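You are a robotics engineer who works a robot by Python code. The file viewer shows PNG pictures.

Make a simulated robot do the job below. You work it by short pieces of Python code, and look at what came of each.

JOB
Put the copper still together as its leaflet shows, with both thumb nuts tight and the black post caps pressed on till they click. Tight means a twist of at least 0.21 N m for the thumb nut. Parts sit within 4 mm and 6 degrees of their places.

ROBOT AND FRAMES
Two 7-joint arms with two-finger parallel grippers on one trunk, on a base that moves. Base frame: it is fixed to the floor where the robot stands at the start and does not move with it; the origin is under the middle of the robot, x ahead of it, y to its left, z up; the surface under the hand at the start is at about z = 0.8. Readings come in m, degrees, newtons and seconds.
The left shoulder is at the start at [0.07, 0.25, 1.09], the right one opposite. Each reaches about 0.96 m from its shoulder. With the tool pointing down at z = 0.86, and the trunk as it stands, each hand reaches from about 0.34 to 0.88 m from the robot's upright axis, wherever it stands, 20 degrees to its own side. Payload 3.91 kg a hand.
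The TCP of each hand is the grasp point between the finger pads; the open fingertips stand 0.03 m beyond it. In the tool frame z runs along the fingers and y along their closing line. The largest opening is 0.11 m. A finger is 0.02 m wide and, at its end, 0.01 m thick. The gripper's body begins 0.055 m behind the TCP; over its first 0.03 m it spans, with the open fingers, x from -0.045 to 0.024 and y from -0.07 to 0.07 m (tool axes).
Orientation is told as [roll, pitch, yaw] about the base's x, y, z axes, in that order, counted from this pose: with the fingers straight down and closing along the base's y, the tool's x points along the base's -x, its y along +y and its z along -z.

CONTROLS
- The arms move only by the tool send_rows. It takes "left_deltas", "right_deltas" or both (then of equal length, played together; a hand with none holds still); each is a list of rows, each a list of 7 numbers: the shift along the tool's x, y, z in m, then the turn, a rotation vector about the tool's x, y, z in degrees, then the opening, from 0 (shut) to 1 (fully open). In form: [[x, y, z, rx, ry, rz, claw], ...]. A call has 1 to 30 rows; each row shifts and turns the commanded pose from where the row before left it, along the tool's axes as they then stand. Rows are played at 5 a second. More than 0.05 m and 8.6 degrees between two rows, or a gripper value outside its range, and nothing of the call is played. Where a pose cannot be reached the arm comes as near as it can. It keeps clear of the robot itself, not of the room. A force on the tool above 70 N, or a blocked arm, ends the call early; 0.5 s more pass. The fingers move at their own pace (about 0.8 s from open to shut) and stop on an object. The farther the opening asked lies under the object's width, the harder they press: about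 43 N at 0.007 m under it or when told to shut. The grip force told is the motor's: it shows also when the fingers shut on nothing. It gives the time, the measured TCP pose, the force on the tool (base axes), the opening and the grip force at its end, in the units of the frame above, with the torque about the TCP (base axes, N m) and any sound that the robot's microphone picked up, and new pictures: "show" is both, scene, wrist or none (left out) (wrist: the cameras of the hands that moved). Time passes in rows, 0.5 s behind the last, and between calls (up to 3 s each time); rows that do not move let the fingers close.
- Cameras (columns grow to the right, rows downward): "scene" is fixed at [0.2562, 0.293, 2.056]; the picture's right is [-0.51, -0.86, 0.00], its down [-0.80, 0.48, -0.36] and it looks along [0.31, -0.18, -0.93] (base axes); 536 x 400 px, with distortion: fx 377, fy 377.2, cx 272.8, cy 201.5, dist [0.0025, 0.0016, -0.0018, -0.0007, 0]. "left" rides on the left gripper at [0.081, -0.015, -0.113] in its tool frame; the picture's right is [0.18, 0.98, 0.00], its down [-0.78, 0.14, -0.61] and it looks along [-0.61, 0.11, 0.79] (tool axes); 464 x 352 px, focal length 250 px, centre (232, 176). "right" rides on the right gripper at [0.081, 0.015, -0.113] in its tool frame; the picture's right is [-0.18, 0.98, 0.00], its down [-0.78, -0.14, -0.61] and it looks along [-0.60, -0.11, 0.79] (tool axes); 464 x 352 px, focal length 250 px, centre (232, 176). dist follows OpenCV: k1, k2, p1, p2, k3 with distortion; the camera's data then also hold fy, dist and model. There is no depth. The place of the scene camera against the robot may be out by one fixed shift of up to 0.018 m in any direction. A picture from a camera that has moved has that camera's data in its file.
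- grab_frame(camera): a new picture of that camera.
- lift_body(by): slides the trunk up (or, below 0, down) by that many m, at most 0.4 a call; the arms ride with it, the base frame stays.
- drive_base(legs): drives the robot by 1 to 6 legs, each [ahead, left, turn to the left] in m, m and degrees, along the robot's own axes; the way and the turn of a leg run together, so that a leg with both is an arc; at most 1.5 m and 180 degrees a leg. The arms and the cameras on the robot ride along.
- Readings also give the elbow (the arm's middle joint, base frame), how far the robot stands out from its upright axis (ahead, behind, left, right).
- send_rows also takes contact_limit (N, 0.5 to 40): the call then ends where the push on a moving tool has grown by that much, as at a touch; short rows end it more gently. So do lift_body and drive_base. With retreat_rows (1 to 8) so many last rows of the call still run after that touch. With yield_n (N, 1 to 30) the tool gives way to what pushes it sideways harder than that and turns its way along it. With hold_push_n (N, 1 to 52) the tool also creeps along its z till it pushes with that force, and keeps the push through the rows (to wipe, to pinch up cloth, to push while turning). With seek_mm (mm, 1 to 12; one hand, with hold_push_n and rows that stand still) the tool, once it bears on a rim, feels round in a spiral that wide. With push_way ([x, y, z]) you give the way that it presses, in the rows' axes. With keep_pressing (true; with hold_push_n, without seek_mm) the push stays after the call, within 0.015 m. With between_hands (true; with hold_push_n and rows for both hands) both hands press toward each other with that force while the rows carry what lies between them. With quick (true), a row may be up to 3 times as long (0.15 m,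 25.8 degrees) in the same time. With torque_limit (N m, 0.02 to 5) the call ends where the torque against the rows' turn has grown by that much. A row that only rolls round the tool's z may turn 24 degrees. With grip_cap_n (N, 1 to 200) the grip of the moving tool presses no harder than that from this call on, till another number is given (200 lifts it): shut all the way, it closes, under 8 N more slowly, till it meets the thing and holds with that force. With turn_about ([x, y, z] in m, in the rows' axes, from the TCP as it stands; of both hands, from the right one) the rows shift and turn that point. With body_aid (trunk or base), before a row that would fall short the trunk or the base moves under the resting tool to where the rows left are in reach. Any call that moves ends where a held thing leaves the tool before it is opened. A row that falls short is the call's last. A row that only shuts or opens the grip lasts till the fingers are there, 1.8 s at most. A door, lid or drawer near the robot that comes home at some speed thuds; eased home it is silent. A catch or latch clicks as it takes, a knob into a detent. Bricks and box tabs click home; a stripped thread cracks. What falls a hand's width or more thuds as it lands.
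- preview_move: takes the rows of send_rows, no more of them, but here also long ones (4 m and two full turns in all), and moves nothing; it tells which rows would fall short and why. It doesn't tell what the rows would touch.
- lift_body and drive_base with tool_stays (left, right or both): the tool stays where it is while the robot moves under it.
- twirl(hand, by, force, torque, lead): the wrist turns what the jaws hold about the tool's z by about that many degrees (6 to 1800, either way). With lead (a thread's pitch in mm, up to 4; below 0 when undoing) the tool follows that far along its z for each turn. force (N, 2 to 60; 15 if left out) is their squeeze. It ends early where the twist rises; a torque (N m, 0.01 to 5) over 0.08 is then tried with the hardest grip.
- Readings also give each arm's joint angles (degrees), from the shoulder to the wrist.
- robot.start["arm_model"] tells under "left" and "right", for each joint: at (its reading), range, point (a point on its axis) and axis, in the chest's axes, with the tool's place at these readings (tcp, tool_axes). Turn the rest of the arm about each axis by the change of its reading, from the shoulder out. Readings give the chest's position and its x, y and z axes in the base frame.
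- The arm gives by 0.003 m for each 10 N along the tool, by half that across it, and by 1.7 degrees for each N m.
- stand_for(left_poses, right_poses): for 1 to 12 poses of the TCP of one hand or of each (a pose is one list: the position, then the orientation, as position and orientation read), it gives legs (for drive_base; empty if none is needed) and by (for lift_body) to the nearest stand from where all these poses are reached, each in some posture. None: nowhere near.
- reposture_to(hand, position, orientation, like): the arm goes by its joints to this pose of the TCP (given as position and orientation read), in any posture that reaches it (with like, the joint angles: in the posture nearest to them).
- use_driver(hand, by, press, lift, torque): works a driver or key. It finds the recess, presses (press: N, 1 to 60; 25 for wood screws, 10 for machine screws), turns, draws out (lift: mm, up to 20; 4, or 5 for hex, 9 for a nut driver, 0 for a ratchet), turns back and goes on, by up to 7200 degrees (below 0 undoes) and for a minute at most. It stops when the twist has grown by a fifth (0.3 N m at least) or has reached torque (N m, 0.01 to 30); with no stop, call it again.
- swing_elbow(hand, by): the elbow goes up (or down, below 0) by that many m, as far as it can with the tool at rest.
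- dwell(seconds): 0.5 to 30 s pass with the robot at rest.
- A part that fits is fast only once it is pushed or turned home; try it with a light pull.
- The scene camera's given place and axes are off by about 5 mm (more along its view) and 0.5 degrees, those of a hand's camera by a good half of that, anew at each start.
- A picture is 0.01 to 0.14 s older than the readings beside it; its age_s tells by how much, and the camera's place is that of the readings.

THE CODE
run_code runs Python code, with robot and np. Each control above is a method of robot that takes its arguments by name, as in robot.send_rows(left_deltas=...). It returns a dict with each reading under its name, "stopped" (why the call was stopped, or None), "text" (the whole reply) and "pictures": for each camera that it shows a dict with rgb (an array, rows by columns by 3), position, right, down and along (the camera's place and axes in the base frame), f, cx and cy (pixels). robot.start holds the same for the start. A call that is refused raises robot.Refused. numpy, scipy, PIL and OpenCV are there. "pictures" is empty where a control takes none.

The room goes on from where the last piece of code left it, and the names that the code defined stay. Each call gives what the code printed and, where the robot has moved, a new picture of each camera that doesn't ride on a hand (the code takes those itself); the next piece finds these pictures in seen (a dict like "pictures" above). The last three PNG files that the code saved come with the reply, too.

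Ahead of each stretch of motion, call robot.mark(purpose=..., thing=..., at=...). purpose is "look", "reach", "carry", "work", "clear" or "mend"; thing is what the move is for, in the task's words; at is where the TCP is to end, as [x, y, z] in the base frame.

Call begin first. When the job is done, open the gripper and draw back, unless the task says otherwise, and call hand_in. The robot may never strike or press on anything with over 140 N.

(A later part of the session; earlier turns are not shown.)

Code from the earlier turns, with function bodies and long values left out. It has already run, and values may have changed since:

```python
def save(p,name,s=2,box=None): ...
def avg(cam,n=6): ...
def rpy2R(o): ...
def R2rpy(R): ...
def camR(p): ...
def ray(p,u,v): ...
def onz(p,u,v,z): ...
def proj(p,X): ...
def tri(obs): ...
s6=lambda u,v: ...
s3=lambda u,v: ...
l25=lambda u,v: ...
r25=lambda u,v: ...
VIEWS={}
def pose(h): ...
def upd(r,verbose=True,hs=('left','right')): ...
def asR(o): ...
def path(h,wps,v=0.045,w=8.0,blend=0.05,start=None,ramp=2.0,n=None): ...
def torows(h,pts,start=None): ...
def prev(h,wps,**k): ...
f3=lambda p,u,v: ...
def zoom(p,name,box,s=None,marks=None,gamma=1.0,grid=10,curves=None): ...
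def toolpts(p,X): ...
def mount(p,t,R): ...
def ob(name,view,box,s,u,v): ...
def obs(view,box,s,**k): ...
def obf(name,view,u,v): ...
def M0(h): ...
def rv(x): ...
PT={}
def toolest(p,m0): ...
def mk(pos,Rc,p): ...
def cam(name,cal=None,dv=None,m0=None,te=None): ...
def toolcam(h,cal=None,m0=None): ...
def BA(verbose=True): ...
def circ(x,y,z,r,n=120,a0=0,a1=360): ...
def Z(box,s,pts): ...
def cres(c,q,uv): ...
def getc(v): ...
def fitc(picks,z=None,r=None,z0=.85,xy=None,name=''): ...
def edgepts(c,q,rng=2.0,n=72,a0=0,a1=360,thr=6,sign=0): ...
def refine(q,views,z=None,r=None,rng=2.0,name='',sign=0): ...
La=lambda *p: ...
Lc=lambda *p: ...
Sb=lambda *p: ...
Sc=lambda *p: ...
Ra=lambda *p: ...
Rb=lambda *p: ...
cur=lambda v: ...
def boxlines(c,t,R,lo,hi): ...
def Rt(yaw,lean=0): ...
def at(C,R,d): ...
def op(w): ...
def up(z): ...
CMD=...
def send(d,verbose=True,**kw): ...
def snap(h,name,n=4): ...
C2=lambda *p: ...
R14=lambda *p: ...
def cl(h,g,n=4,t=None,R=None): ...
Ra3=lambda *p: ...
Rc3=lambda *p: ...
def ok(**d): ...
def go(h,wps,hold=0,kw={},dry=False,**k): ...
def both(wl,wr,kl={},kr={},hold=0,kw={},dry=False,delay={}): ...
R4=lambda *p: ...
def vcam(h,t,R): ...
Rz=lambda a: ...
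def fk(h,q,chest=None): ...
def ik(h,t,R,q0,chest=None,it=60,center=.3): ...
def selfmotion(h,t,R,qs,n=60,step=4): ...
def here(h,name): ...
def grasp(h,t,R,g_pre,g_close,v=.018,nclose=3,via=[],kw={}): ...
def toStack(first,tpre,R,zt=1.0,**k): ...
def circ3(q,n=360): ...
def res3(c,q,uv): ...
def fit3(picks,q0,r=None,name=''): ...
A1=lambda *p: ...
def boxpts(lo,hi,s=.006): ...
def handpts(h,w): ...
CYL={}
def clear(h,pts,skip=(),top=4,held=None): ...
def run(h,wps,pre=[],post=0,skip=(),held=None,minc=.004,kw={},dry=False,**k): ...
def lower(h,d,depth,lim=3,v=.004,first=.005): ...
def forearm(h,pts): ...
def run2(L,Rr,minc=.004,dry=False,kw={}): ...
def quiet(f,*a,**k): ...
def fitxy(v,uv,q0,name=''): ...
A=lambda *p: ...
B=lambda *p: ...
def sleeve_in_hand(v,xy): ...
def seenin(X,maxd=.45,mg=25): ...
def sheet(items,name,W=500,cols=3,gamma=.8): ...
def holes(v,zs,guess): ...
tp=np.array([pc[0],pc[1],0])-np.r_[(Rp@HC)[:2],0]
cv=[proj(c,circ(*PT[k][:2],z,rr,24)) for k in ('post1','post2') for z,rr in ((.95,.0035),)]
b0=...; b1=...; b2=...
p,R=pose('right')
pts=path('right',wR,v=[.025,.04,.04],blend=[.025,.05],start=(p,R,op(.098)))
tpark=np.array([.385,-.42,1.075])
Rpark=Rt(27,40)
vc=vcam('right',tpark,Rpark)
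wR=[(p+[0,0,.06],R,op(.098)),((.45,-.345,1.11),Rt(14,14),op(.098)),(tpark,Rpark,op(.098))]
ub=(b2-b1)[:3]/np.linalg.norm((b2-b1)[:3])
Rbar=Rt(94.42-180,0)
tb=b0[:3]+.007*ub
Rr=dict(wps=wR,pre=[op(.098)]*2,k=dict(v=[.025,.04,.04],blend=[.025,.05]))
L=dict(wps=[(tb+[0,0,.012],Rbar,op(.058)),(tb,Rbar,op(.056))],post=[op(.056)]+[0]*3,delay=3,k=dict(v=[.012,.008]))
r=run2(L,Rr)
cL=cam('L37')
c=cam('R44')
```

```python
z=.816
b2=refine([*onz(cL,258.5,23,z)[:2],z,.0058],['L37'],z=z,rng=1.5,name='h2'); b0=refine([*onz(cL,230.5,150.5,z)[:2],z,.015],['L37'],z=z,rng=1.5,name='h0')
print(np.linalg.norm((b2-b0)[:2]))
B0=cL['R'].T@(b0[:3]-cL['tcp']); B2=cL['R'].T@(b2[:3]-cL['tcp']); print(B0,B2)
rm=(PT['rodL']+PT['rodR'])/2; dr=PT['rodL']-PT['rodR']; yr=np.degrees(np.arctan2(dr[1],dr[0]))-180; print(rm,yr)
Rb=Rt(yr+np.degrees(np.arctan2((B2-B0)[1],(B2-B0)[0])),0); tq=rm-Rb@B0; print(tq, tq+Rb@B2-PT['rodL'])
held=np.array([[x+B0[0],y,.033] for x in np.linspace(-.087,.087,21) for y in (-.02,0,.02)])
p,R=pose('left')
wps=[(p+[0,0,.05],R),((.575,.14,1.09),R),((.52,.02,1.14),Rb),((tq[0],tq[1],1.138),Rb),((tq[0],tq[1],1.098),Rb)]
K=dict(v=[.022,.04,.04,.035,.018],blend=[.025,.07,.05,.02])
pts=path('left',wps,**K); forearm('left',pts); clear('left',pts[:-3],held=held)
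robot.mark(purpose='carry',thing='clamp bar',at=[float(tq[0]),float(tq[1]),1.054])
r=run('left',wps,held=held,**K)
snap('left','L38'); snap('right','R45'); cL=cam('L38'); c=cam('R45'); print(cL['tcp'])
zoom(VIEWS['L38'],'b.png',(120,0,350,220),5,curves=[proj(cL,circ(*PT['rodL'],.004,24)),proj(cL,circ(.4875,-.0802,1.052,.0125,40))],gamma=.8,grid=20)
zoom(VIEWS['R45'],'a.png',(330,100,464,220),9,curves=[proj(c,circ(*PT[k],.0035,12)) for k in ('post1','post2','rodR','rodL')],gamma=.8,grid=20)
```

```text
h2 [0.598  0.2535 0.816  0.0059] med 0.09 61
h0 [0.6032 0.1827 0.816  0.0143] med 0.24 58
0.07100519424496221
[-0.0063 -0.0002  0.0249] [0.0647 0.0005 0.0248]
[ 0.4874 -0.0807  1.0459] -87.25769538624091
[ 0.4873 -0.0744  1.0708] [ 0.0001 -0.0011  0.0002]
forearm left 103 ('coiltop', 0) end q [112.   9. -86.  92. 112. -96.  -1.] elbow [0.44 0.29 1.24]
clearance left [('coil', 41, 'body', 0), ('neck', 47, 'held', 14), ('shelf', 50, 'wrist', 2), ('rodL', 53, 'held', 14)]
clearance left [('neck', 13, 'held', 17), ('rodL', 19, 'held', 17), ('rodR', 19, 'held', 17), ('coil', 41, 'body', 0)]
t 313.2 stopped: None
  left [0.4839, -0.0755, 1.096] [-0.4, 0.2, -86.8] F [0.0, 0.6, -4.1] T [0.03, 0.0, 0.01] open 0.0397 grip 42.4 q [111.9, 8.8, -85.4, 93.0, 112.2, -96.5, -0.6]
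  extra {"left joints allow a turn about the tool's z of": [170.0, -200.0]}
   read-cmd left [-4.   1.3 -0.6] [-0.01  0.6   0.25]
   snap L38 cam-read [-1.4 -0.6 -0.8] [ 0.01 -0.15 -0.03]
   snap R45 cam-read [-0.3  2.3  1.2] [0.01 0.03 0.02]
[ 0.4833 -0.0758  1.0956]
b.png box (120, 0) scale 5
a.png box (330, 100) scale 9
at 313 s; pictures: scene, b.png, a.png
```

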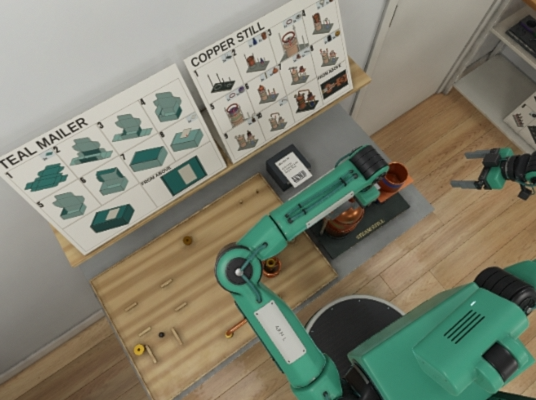

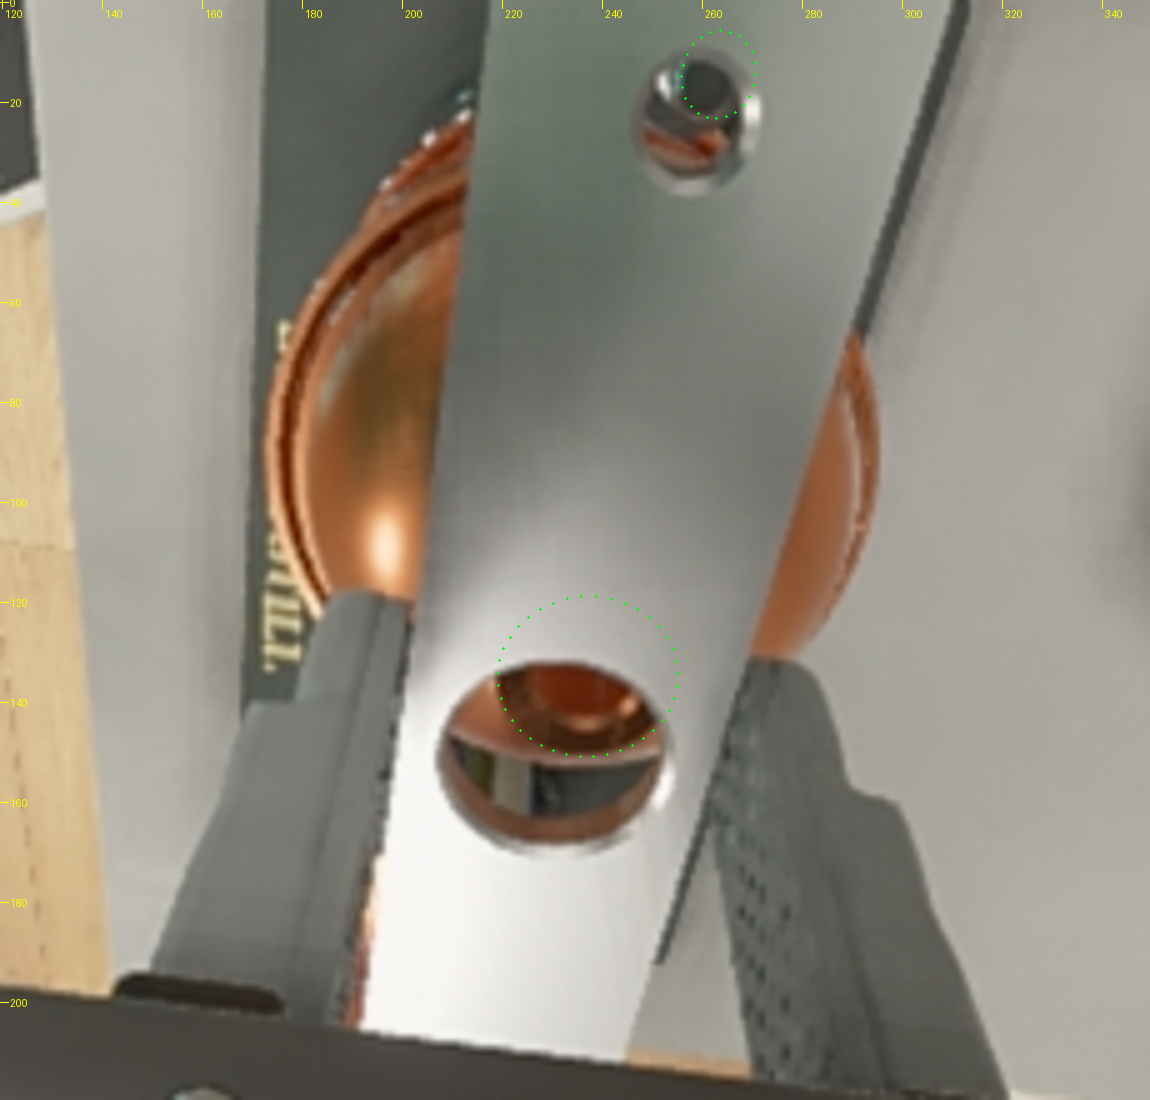

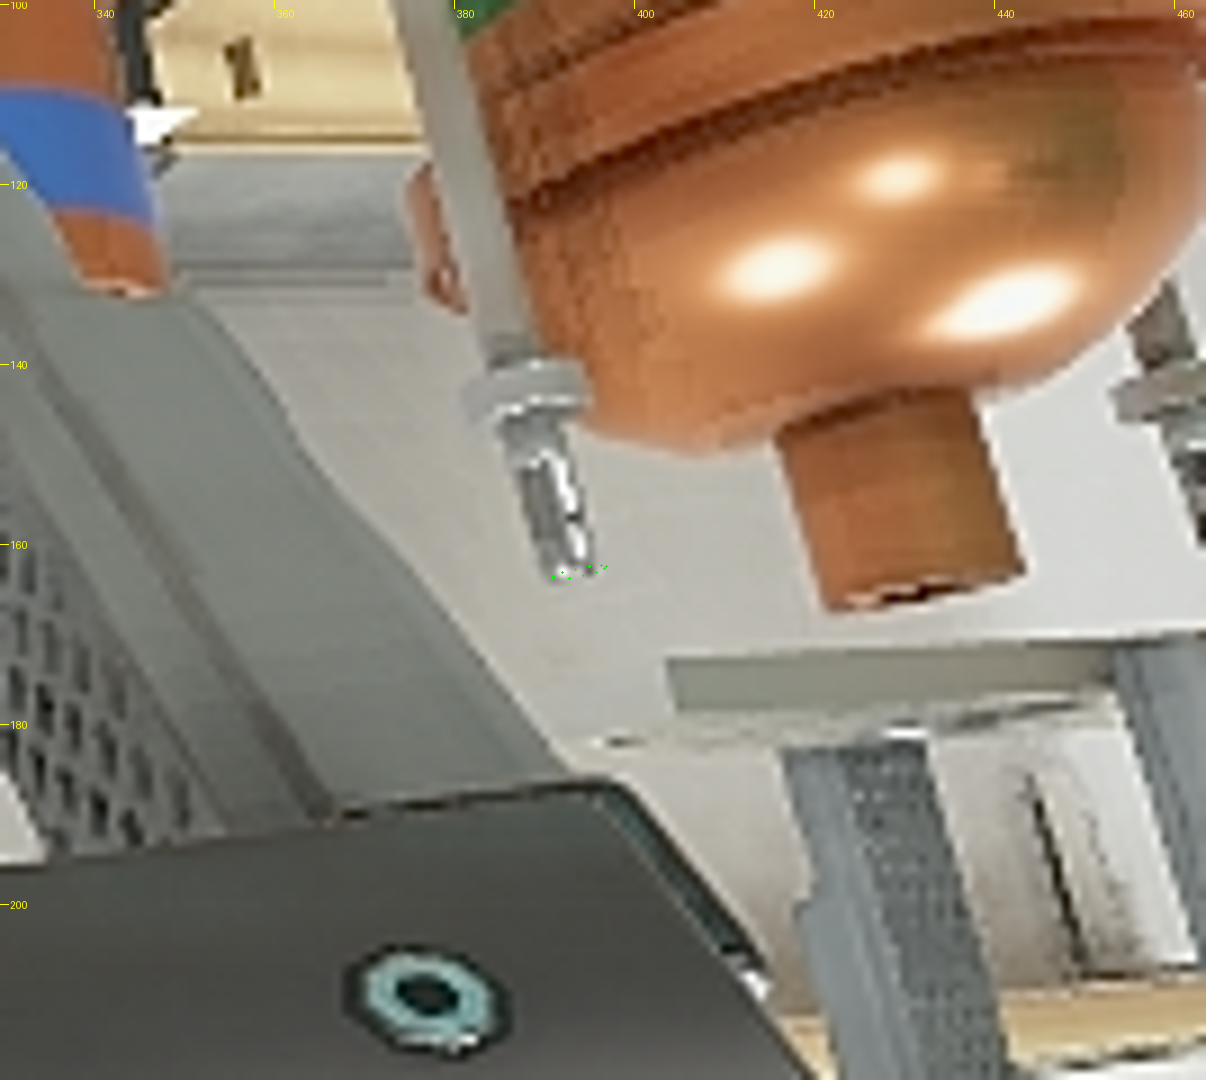

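```python
L38=avg('left',10); VIEWS['L38']['rgb']=L38['rgb']
zb=cL['tcp'][2]-.0249
b2=refine([*onz(cL,258.5,23,zb)[:2],zb,.0058],['L38'],z=zb,r=.0059,rng=1.5,name='h2'); b0=refine([*onz(cL,230.5,150.5,zb)[:2],zb,.015],['L38'],z=zb,r=.0149,rng=1.5,name='h0')
zoom(VIEWS['L38'],'b.png',(238,0,282,44),22,curves=[proj(cL,circ(*PT['rodL'],.0027,24)),proj(cL,circ(*b2,24))],gamma=.8,grid=5)
zoom(VIEWS['L38'],'a.png',(200,115,262,175),18,curves=[proj(cL,circ(.4875,-.0802,1.052,.0125,40)),proj(cL,circ(*b0,24))],gamma=.8,grid=5)
print(cL['R'].T@(b0[:3]-cL['tcp']),cL['R'].T@(b2[:3]-cL['tcp']),R2rpy(cL['R']))
```

```text
h2 [ 0.4801 -0.0112  1.0707  0.0059] med 0.15 44
h0 [ 0.4825 -0.0817  1.0707  0.0149] med 0.38 42
b.png box (238, 0) scale 22
a.png box (200, 115) scale 18
[-0.0059 -0.001   0.0249] [0.0646 0.0005 0.0251] [ -0.3122   0.1998 -86.8184]
at 313 s; pictures: b.png, a.png
```

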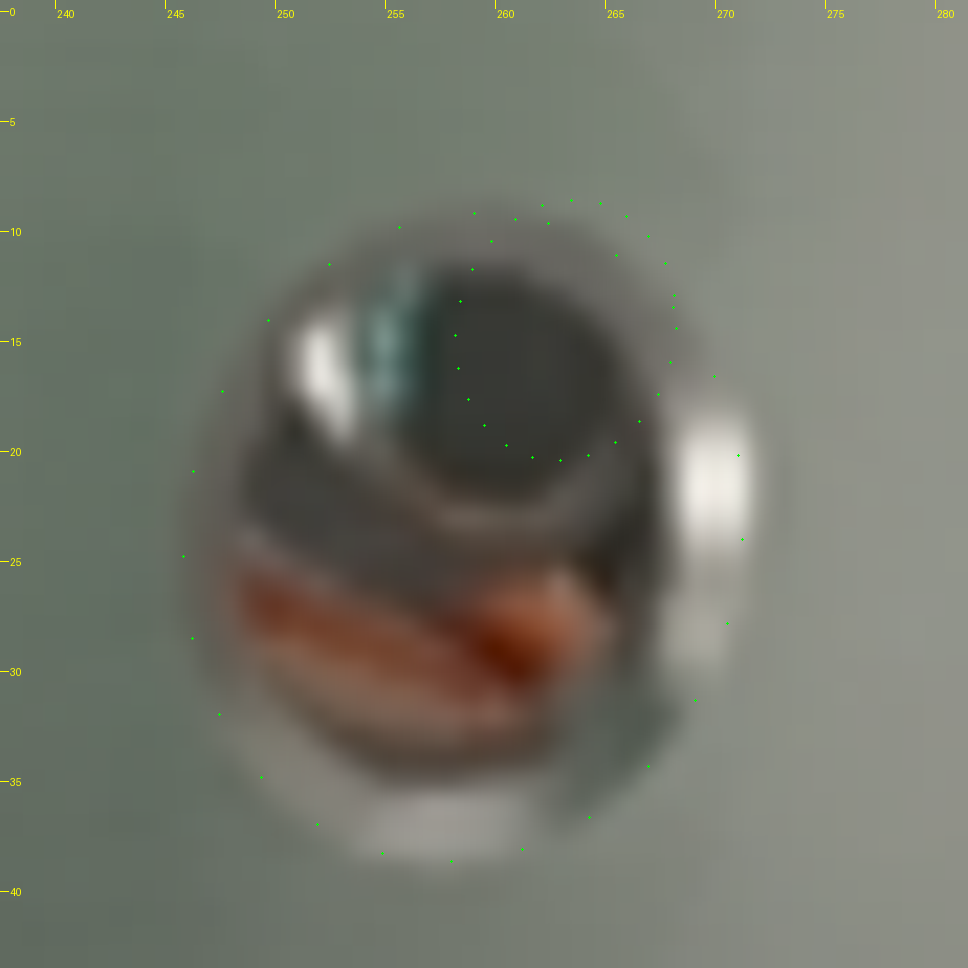

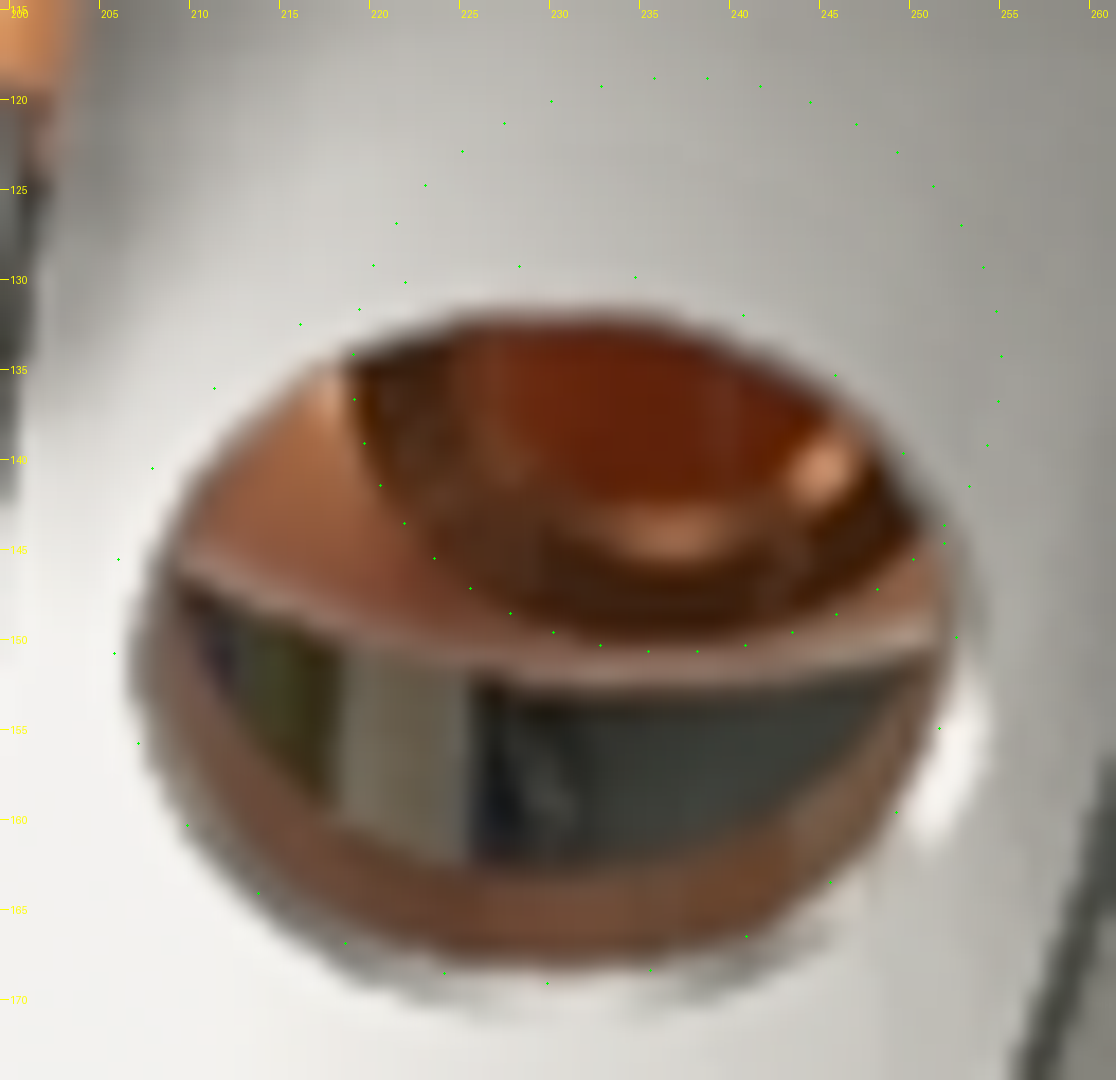

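```python
p,R=pose('left'); d=np.array([.0031,.0018,0]); Rn=Rt(-86.9,0); CMD['left']=(p,R)
robot.mark(purpose='carry',thing='clamp bar',at=[float(tq[0]),float(tq[1]),1.055])
r=go('left',[(p+d+[0,0,-.007],Rn),(p+d+[0,0,-.048],Rn)],v=.004,ramp=1,blend=0,kw=dict(contact_limit=6)); print('moved',((pose('left')[0]-p)*1e3).round(1))
snap('left','L39'); snap('right','R46'); cL=cam('L39'); c=cam('R46'); print(cL['tcp'])
zoom(VIEWS['L39'],'b.png',(120,0,350,220),5,curves=[proj(cL,circ(*PT['rodL'],.004,24)),proj(cL,circ(.4875,-.0802,1.052,.0125,40))],gamma=.8,grid=20)
zoom(VIEWS['R46'],'a.png',(330,100,464,220),9,curves=[proj(c,circ(*PT[k],.0035,12)) for k in ('post1','post2','rodR','rodL')],gamma=.8,grid=20)
```

```text
t 315.0 stopped: stopped in row 7 (left hand): the force on the tool changed by as much as was asked; the commanded pose now lies on the row's line, as far along as the tool got
  left [0.4887, -0.0748, 1.0825] [0.0, 0.2, -86.9] F [-0.4, -0.3, -3.4] T [0.03, 0.0, 0.0] open 0.0397 grip 43.1 q [110.6, 9.2, -86.0, 93.6, 110.6, -95.6, -0.8]
  extra {"left joints allow a turn about the tool's z of": [170.0, -200.0], 'stopped in row 7 (left hand)': "the force on the tool changed by as much as was asked; the commanded pose now lies on the row's line, as far along as the tool got"}
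   read-cmd left [ 1.7 -1.1 34.5] [0.2  0.01 0.  ]
moved [  4.8   0.7 -13.5]
   snap L39 cam-read [ 0.1  2.1 -0. ] [-0.13  0.01  0.02]
   snap R46 cam-read [-0.9  2.1  0.7] [ 0.01 -0.03  0.1 ]
[ 0.4887 -0.0738  1.0825]
b.png box (120, 0) scale 5
a.png box (330, 100) scale 9
at 315 s; pictures: scene, b.png, a.png
```

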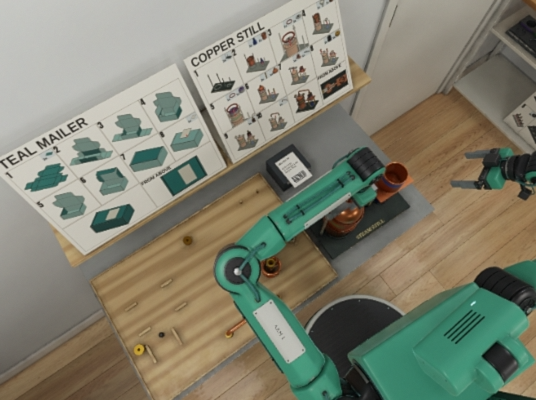

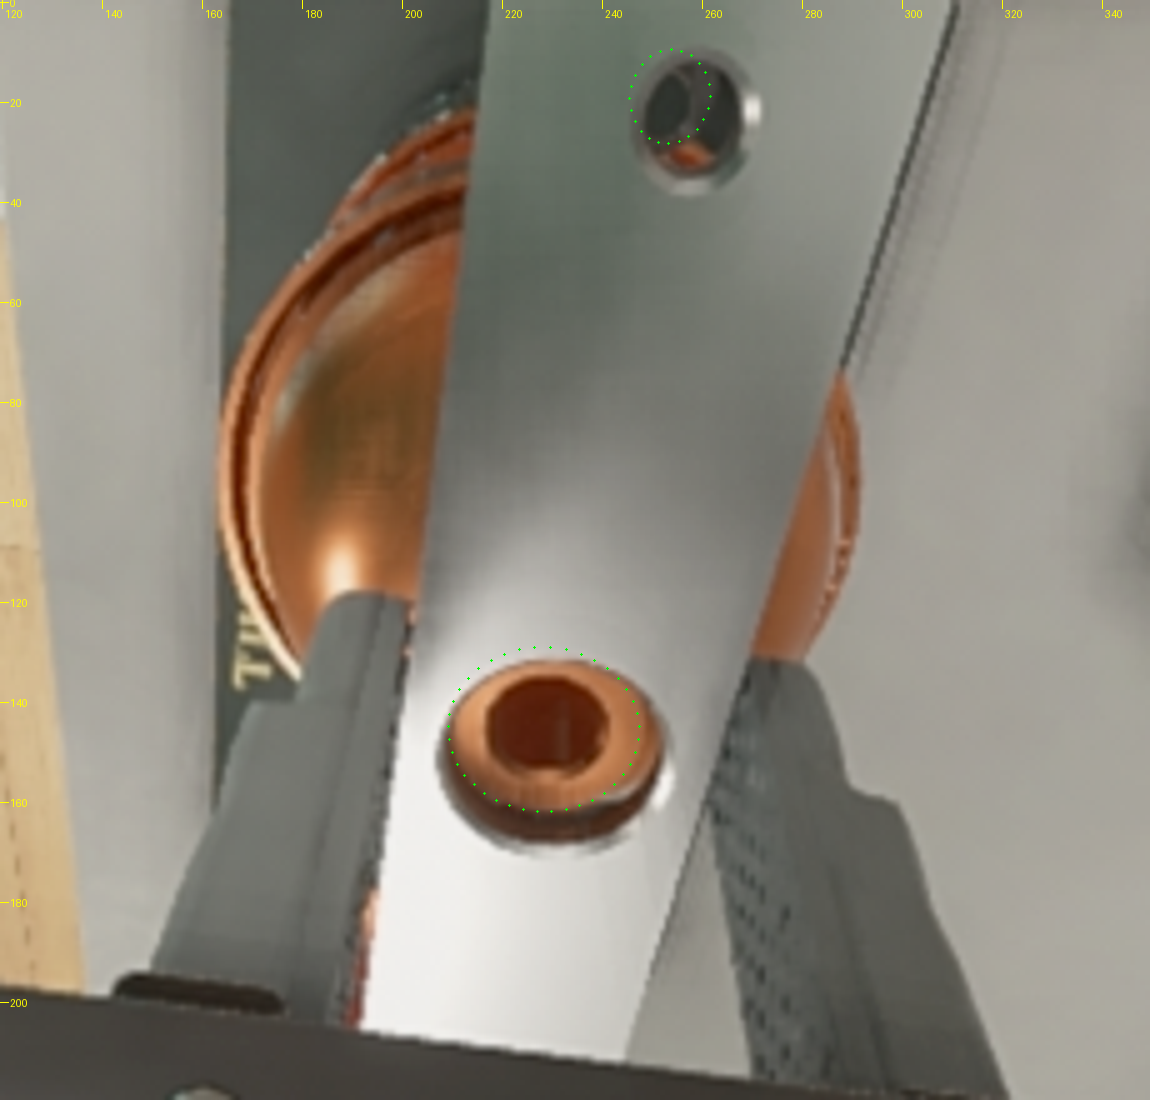

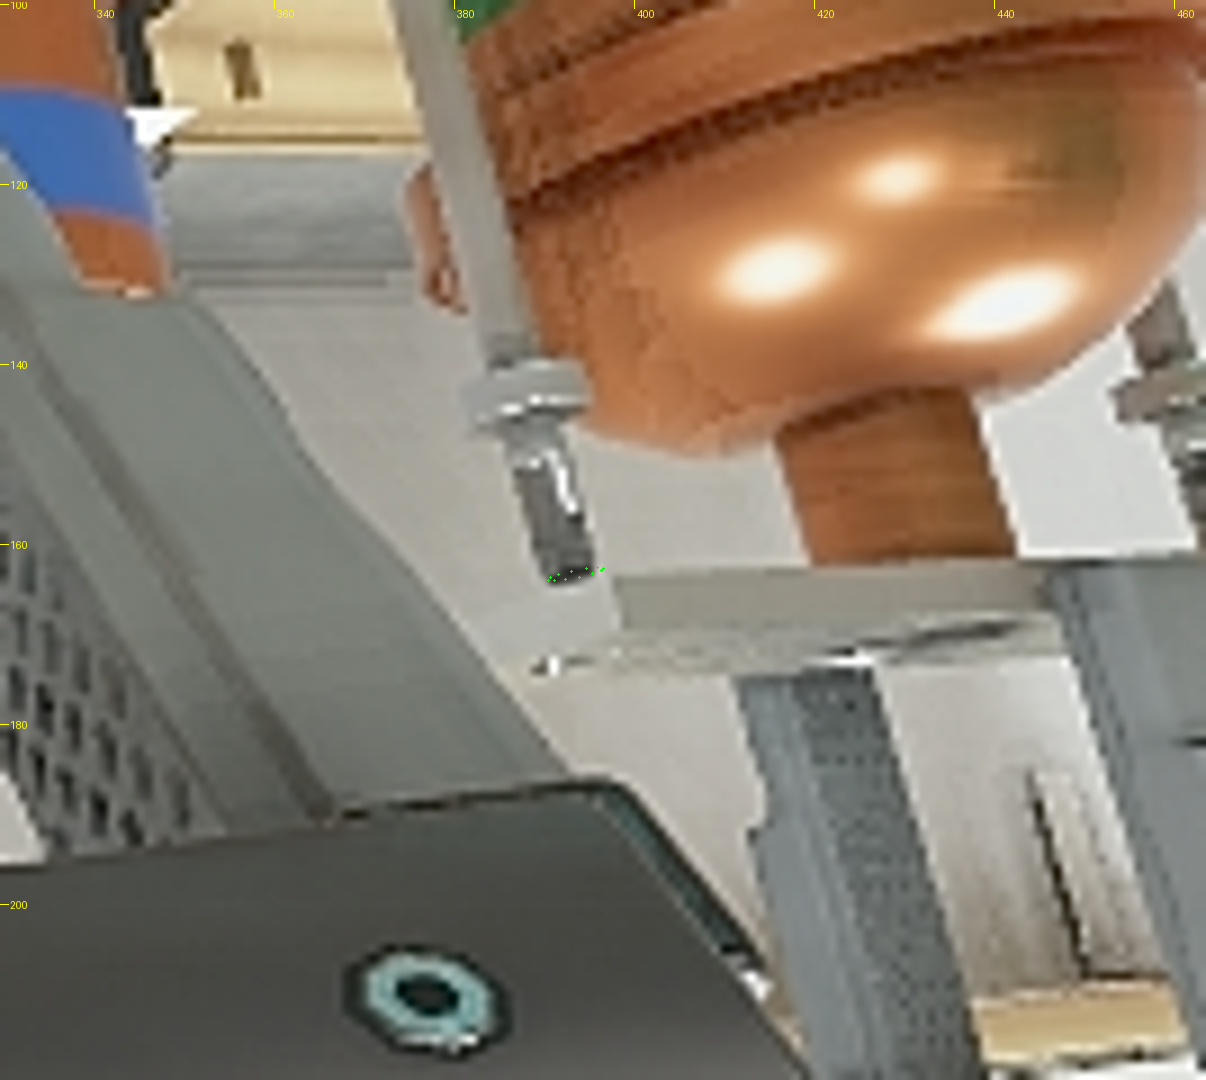

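```python
zb=cL['tcp'][2]-.0249
print('neck',onz(cL,229,144.6,1.052),'h0',onz(cL,230.6,151.2,zb)); print('rod',onz(cL,252.3,20.3,1.046),'h2',onz(cL,258.3,23.5,zb))
nk=refine([*onz(cL,229,144.6,1.052)[:2],1.052,.0075],['L39'],z=1.052,rng=1.5,name='bore')
zoom(VIEWS['L39'],'b.png',(238,0,282,44),22,curves=[proj(cL,circ(*onz(cL,252.3,20.3,1.046),.0027,24))],gamma=.8,grid=5)
zoom(VIEWS['L39'],'a.png',(200,115,262,175),18,curves=[proj(cL,circ(*nk,40)),proj(cL,circ(*onz(cL,230.6,151.2,zb),.0149,24))],gamma=.8,grid=5)
```

```text
neck [ 0.4877 -0.0789  1.052 ] h0 [ 0.4891 -0.0801  1.0576]
rod [ 0.4835 -0.0094  1.046 ] h2 [ 0.4855 -0.0089  1.0576]
bore [ 0.4878 -0.0797  1.052   0.0081] med 0.08 62
b.png box (238, 0) scale 22
a.png box (200, 115) scale 18
at 315 s; pictures: b.png, a.png
```

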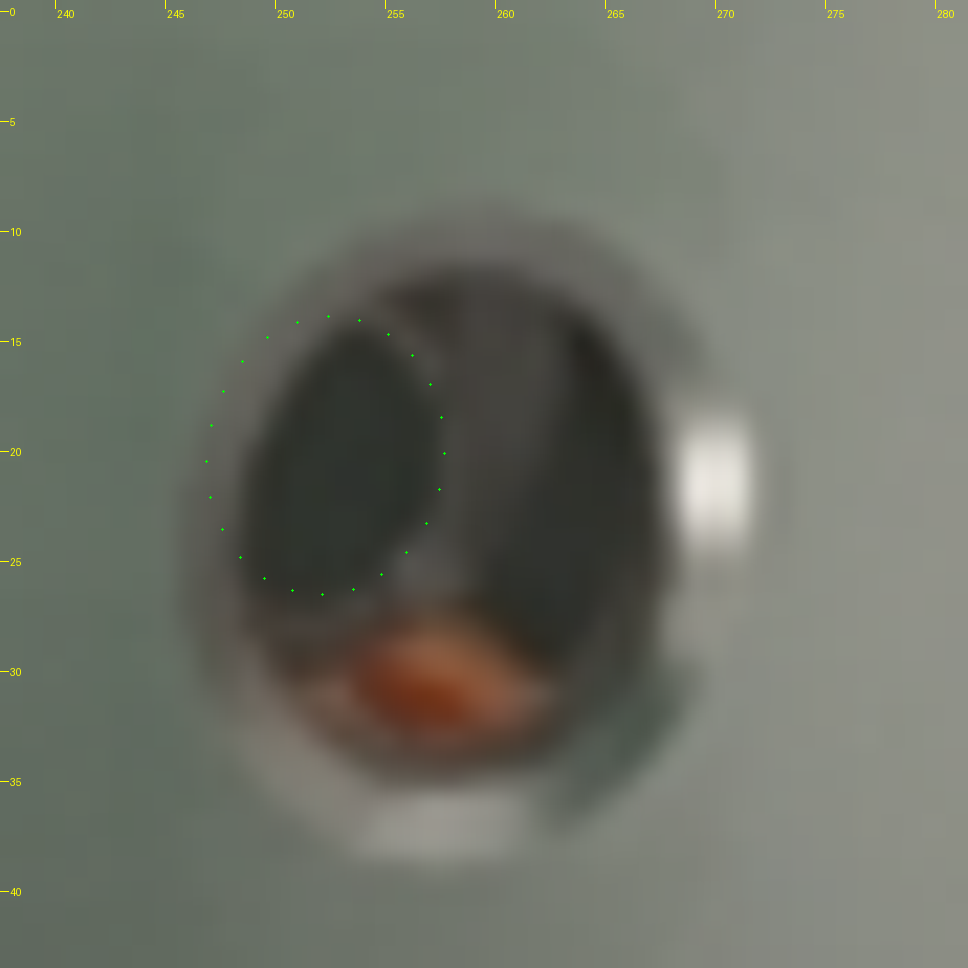

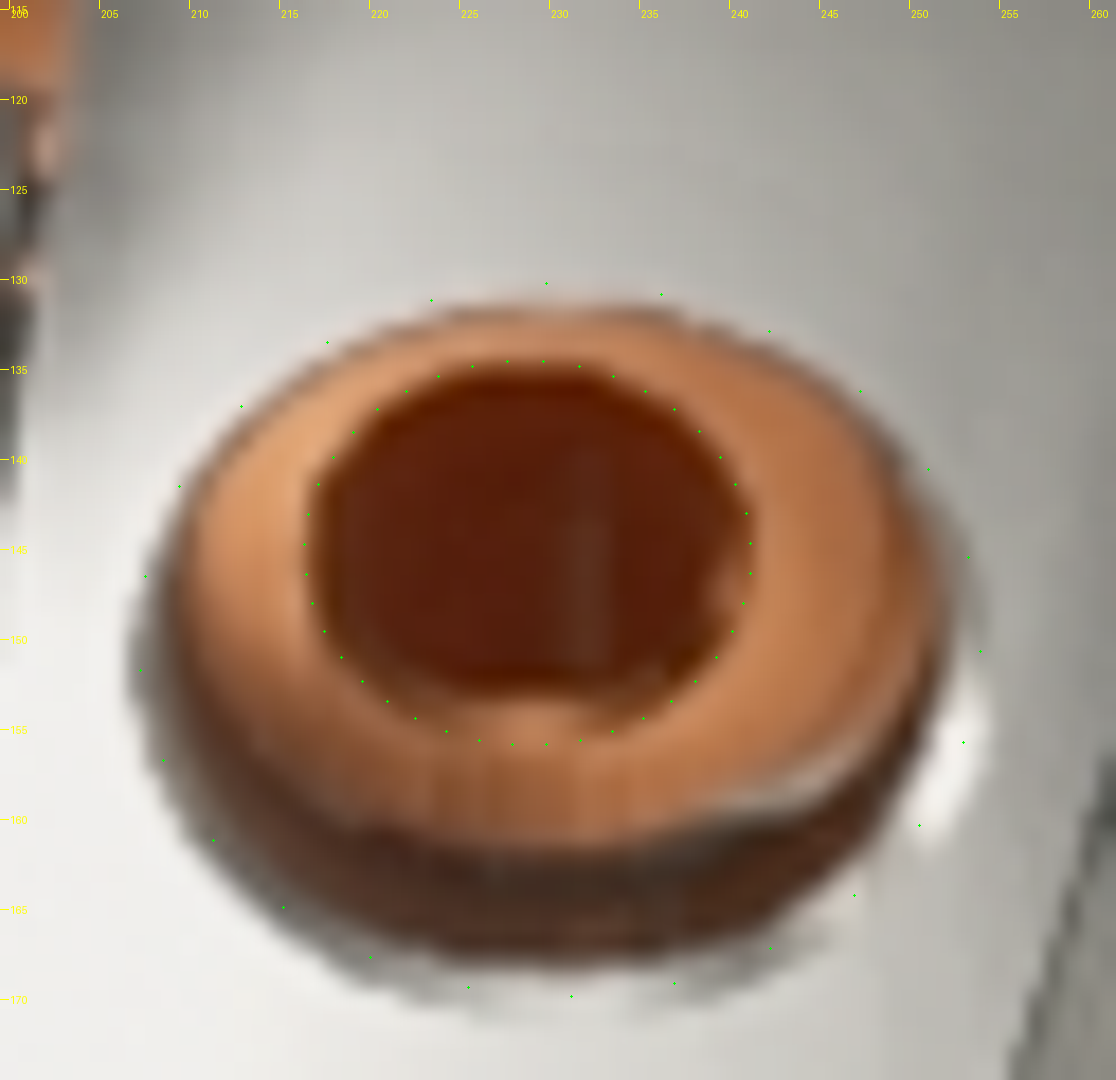

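```python
p,R=pose('left'); d=np.array([-.0018,-.0002,0]); CMD['left']=(p,R)
rows=torows('left',[(p+d*.6,R,0),(p+d,R,0),(p+d+[0,0,-.002],R,0)]+[(p+d+[0,0,-z],R,0) for z in np.arange(.005,.036,.0035)])
ok(left=rows); r=send({'left':rows},contact_limit=7); print('moved',((pose('left')[0]-p)*1e3).round(1))
snap('left','L40'); snap('right','R47'); cL=cam('L40'); c=cam('R47'); print(cL['tcp'])
zoom(VIEWS['L40'],'b.png',(120,0,350,220),5,curves=[proj(cL,circ(*PT['rodL'],.004,24)),proj(cL,circ(.4875,-.0802,1.052,.0125,40))],gamma=.8,grid=20)
zoom(VIEWS['R47'],'a.png',(330,100,464,220),9,curves=[proj(c,circ(*PT[k],.0035,12)) for k in ('post1','post2','rodR','rodL')],gamma=.8,grid=20)
```

```text
t 318.2 stopped: stopped in row 12 (left hand): the force on the tool changed by as much as was asked; the commanded pose now lies on the row's line, as far along as the tool got
  left [0.4871, -0.0735, 1.0537] [0.1, 0.1, -86.9] F [-0.2, 0.7, -2.4] T [-0.01, 0.0, 0.0] open 0.0397 grip 43.1 q [108.2, 9.5, -87.2, 96.0, 108.3, -93.7, 0.6]
  extra {"left joints allow a turn about the tool's z of": [170.0, -200.0], 'stopped in row 12 (left hand)': "the force on the tool changed by as much as was asked; the commanded pose now lies on the row's line, as far along as the tool got"}
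   read-cmd left [0.2 1.5 4.2] [-0.09 -0.11 -0.  ]
moved [ -1.6   1.3 -28.8]
   snap L40 cam-read [-1.2 -0.6  0.3] [-0.08 -0.05 -0.05]
   snap R47 cam-read [-1.   1.9  0.5] [ 0.01 -0.03  0.09]
[ 0.4865 -0.0739  1.0539]
b.png box (120, 0) scale 5
a.png box (330, 100) scale 9
at 318 s; pictures: scene, b.png, a.png
```

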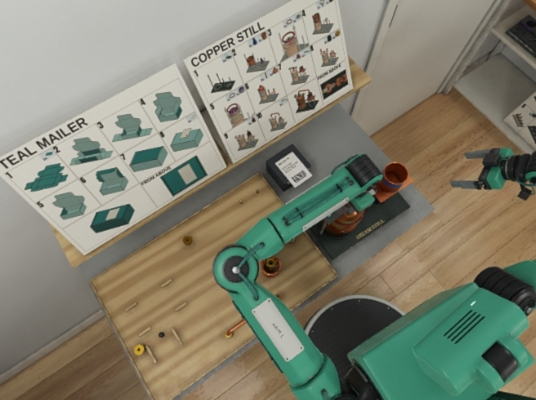

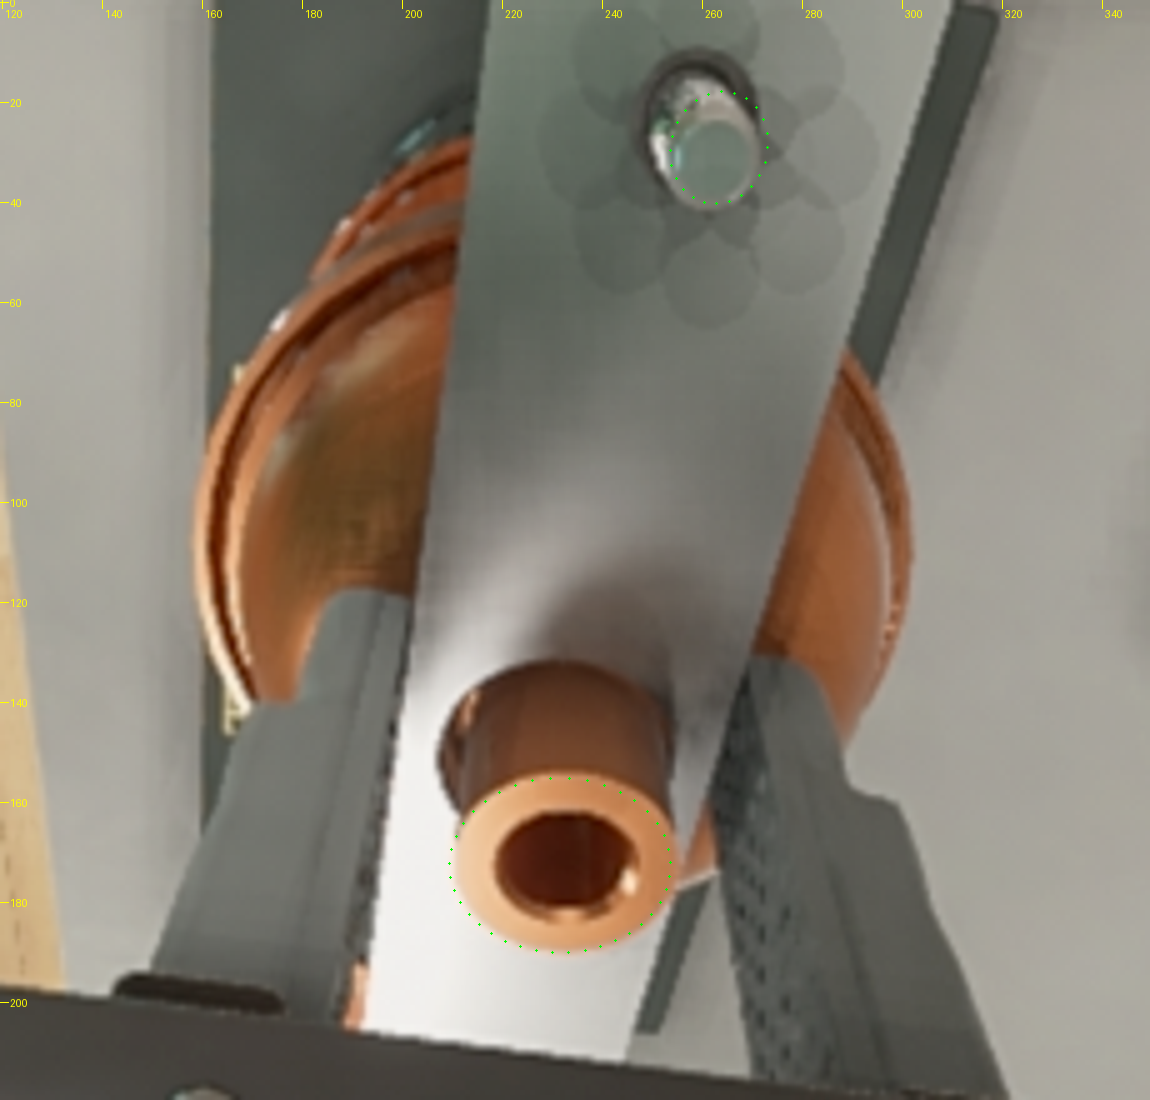

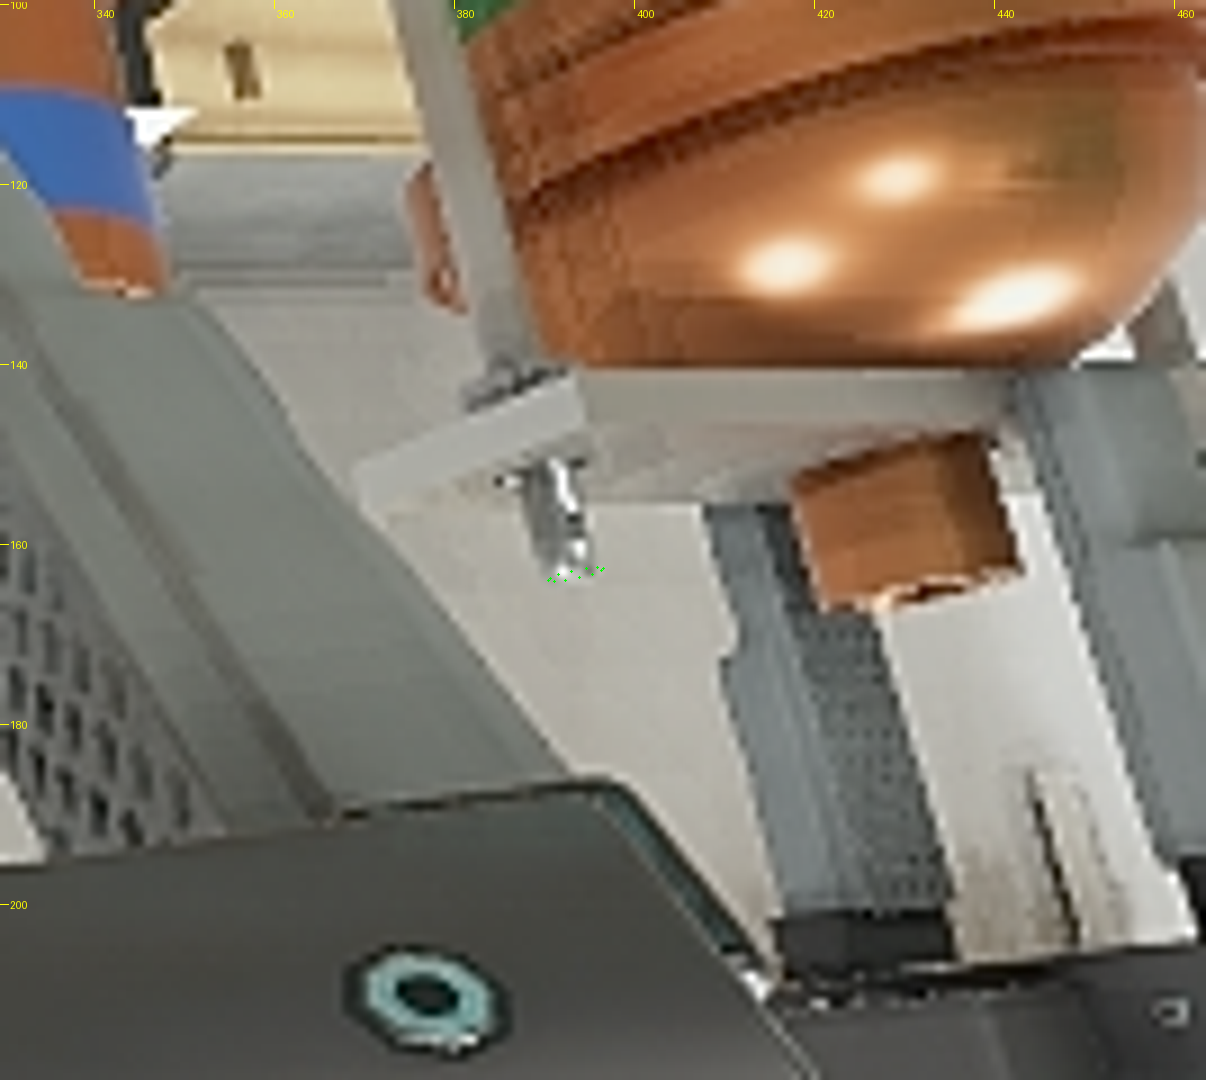

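```python
CYL['bar']=(.4874,-.0807,.0,1.021,1.029); CYL.pop('bar')
for i,s in enumerate(np.linspace(-.075,.075,7)): CYL['bar%d'%i]=(.4874-.048*s,-.0807+s,.022,1.021,1.029)
o=seenin([.472,.193,.88],.5,15); print(o)
sheet([(x[1],[.472,.193,.868],.075) for x in o[:6]],'sh.png')
o=seenin([.533,.158,.815],.4,15); print(o)
sheet([(x[1],[.533,.158,.815],.016) for x in o[:6]],'sh2.png',gamma=.6)
```

```text
[(0.187, 'R17', [428.0, 71.0], [0.54, 0.61, -0.58]), (0.248, 'R2', [258.0, 204.0], [0.94, 0.15, -0.3]), (0.286, 'R1', [261.0, 186.0], [0.92, 0.15, -0.36]), (0.356, 'L5', [290.0, 59.0], [0.49, 0.27, -0.83]), (0.412, 'L0', [161.0, 84.0], [0.35, -0.2, -0.92])]
[(0.181, 'L37', [117.0, 158.0], [-0.27, -0.6, -0.75]), (0.19, 'R18', [341.0, 81.0], [0.78, 0.26, -0.57]), (0.206, 'L36', [131.0, 135.0], [-0.24, -0.53, -0.81]), (0.25, 'R17', [312.0, 79.0], [0.65, 0.32, -0.69]), (0.303, 'L20', [36.0, 188.0], [0.28, -0.75, -0.59]), (0.326, 'R2', [220.0, 173.0], [0.91, 0.01, -0.42]), (0.339, 'L19', [68.0, 160.0], [0.26, -0.68, -0.68]), (0.348, 'L12', [448.0, 161.0], [0.47, 0.75, -0.47]), (0.35, 'L7', [448.0, 157.0], [0.46, 0.74, -0.48]), (0.356, 'L6', [442.0, 144.0], [0.45, 0.73, -0.52]), (0.365, 'R1', [227.0, 162.0], [0.89, 0.02, -0.46]), (0.37, 'L11', [432.0, 134.0], [0.45, 0.7, -0.55]), (0.393, 'L27', [422.0, 107.0], [0.43, 0.66, -0.61]), (0.398, 'L31', [425.0, 109.0], [0.31, 0.6, -0.73])]
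at 318 s; pictures: sh.png, sh2.png
```

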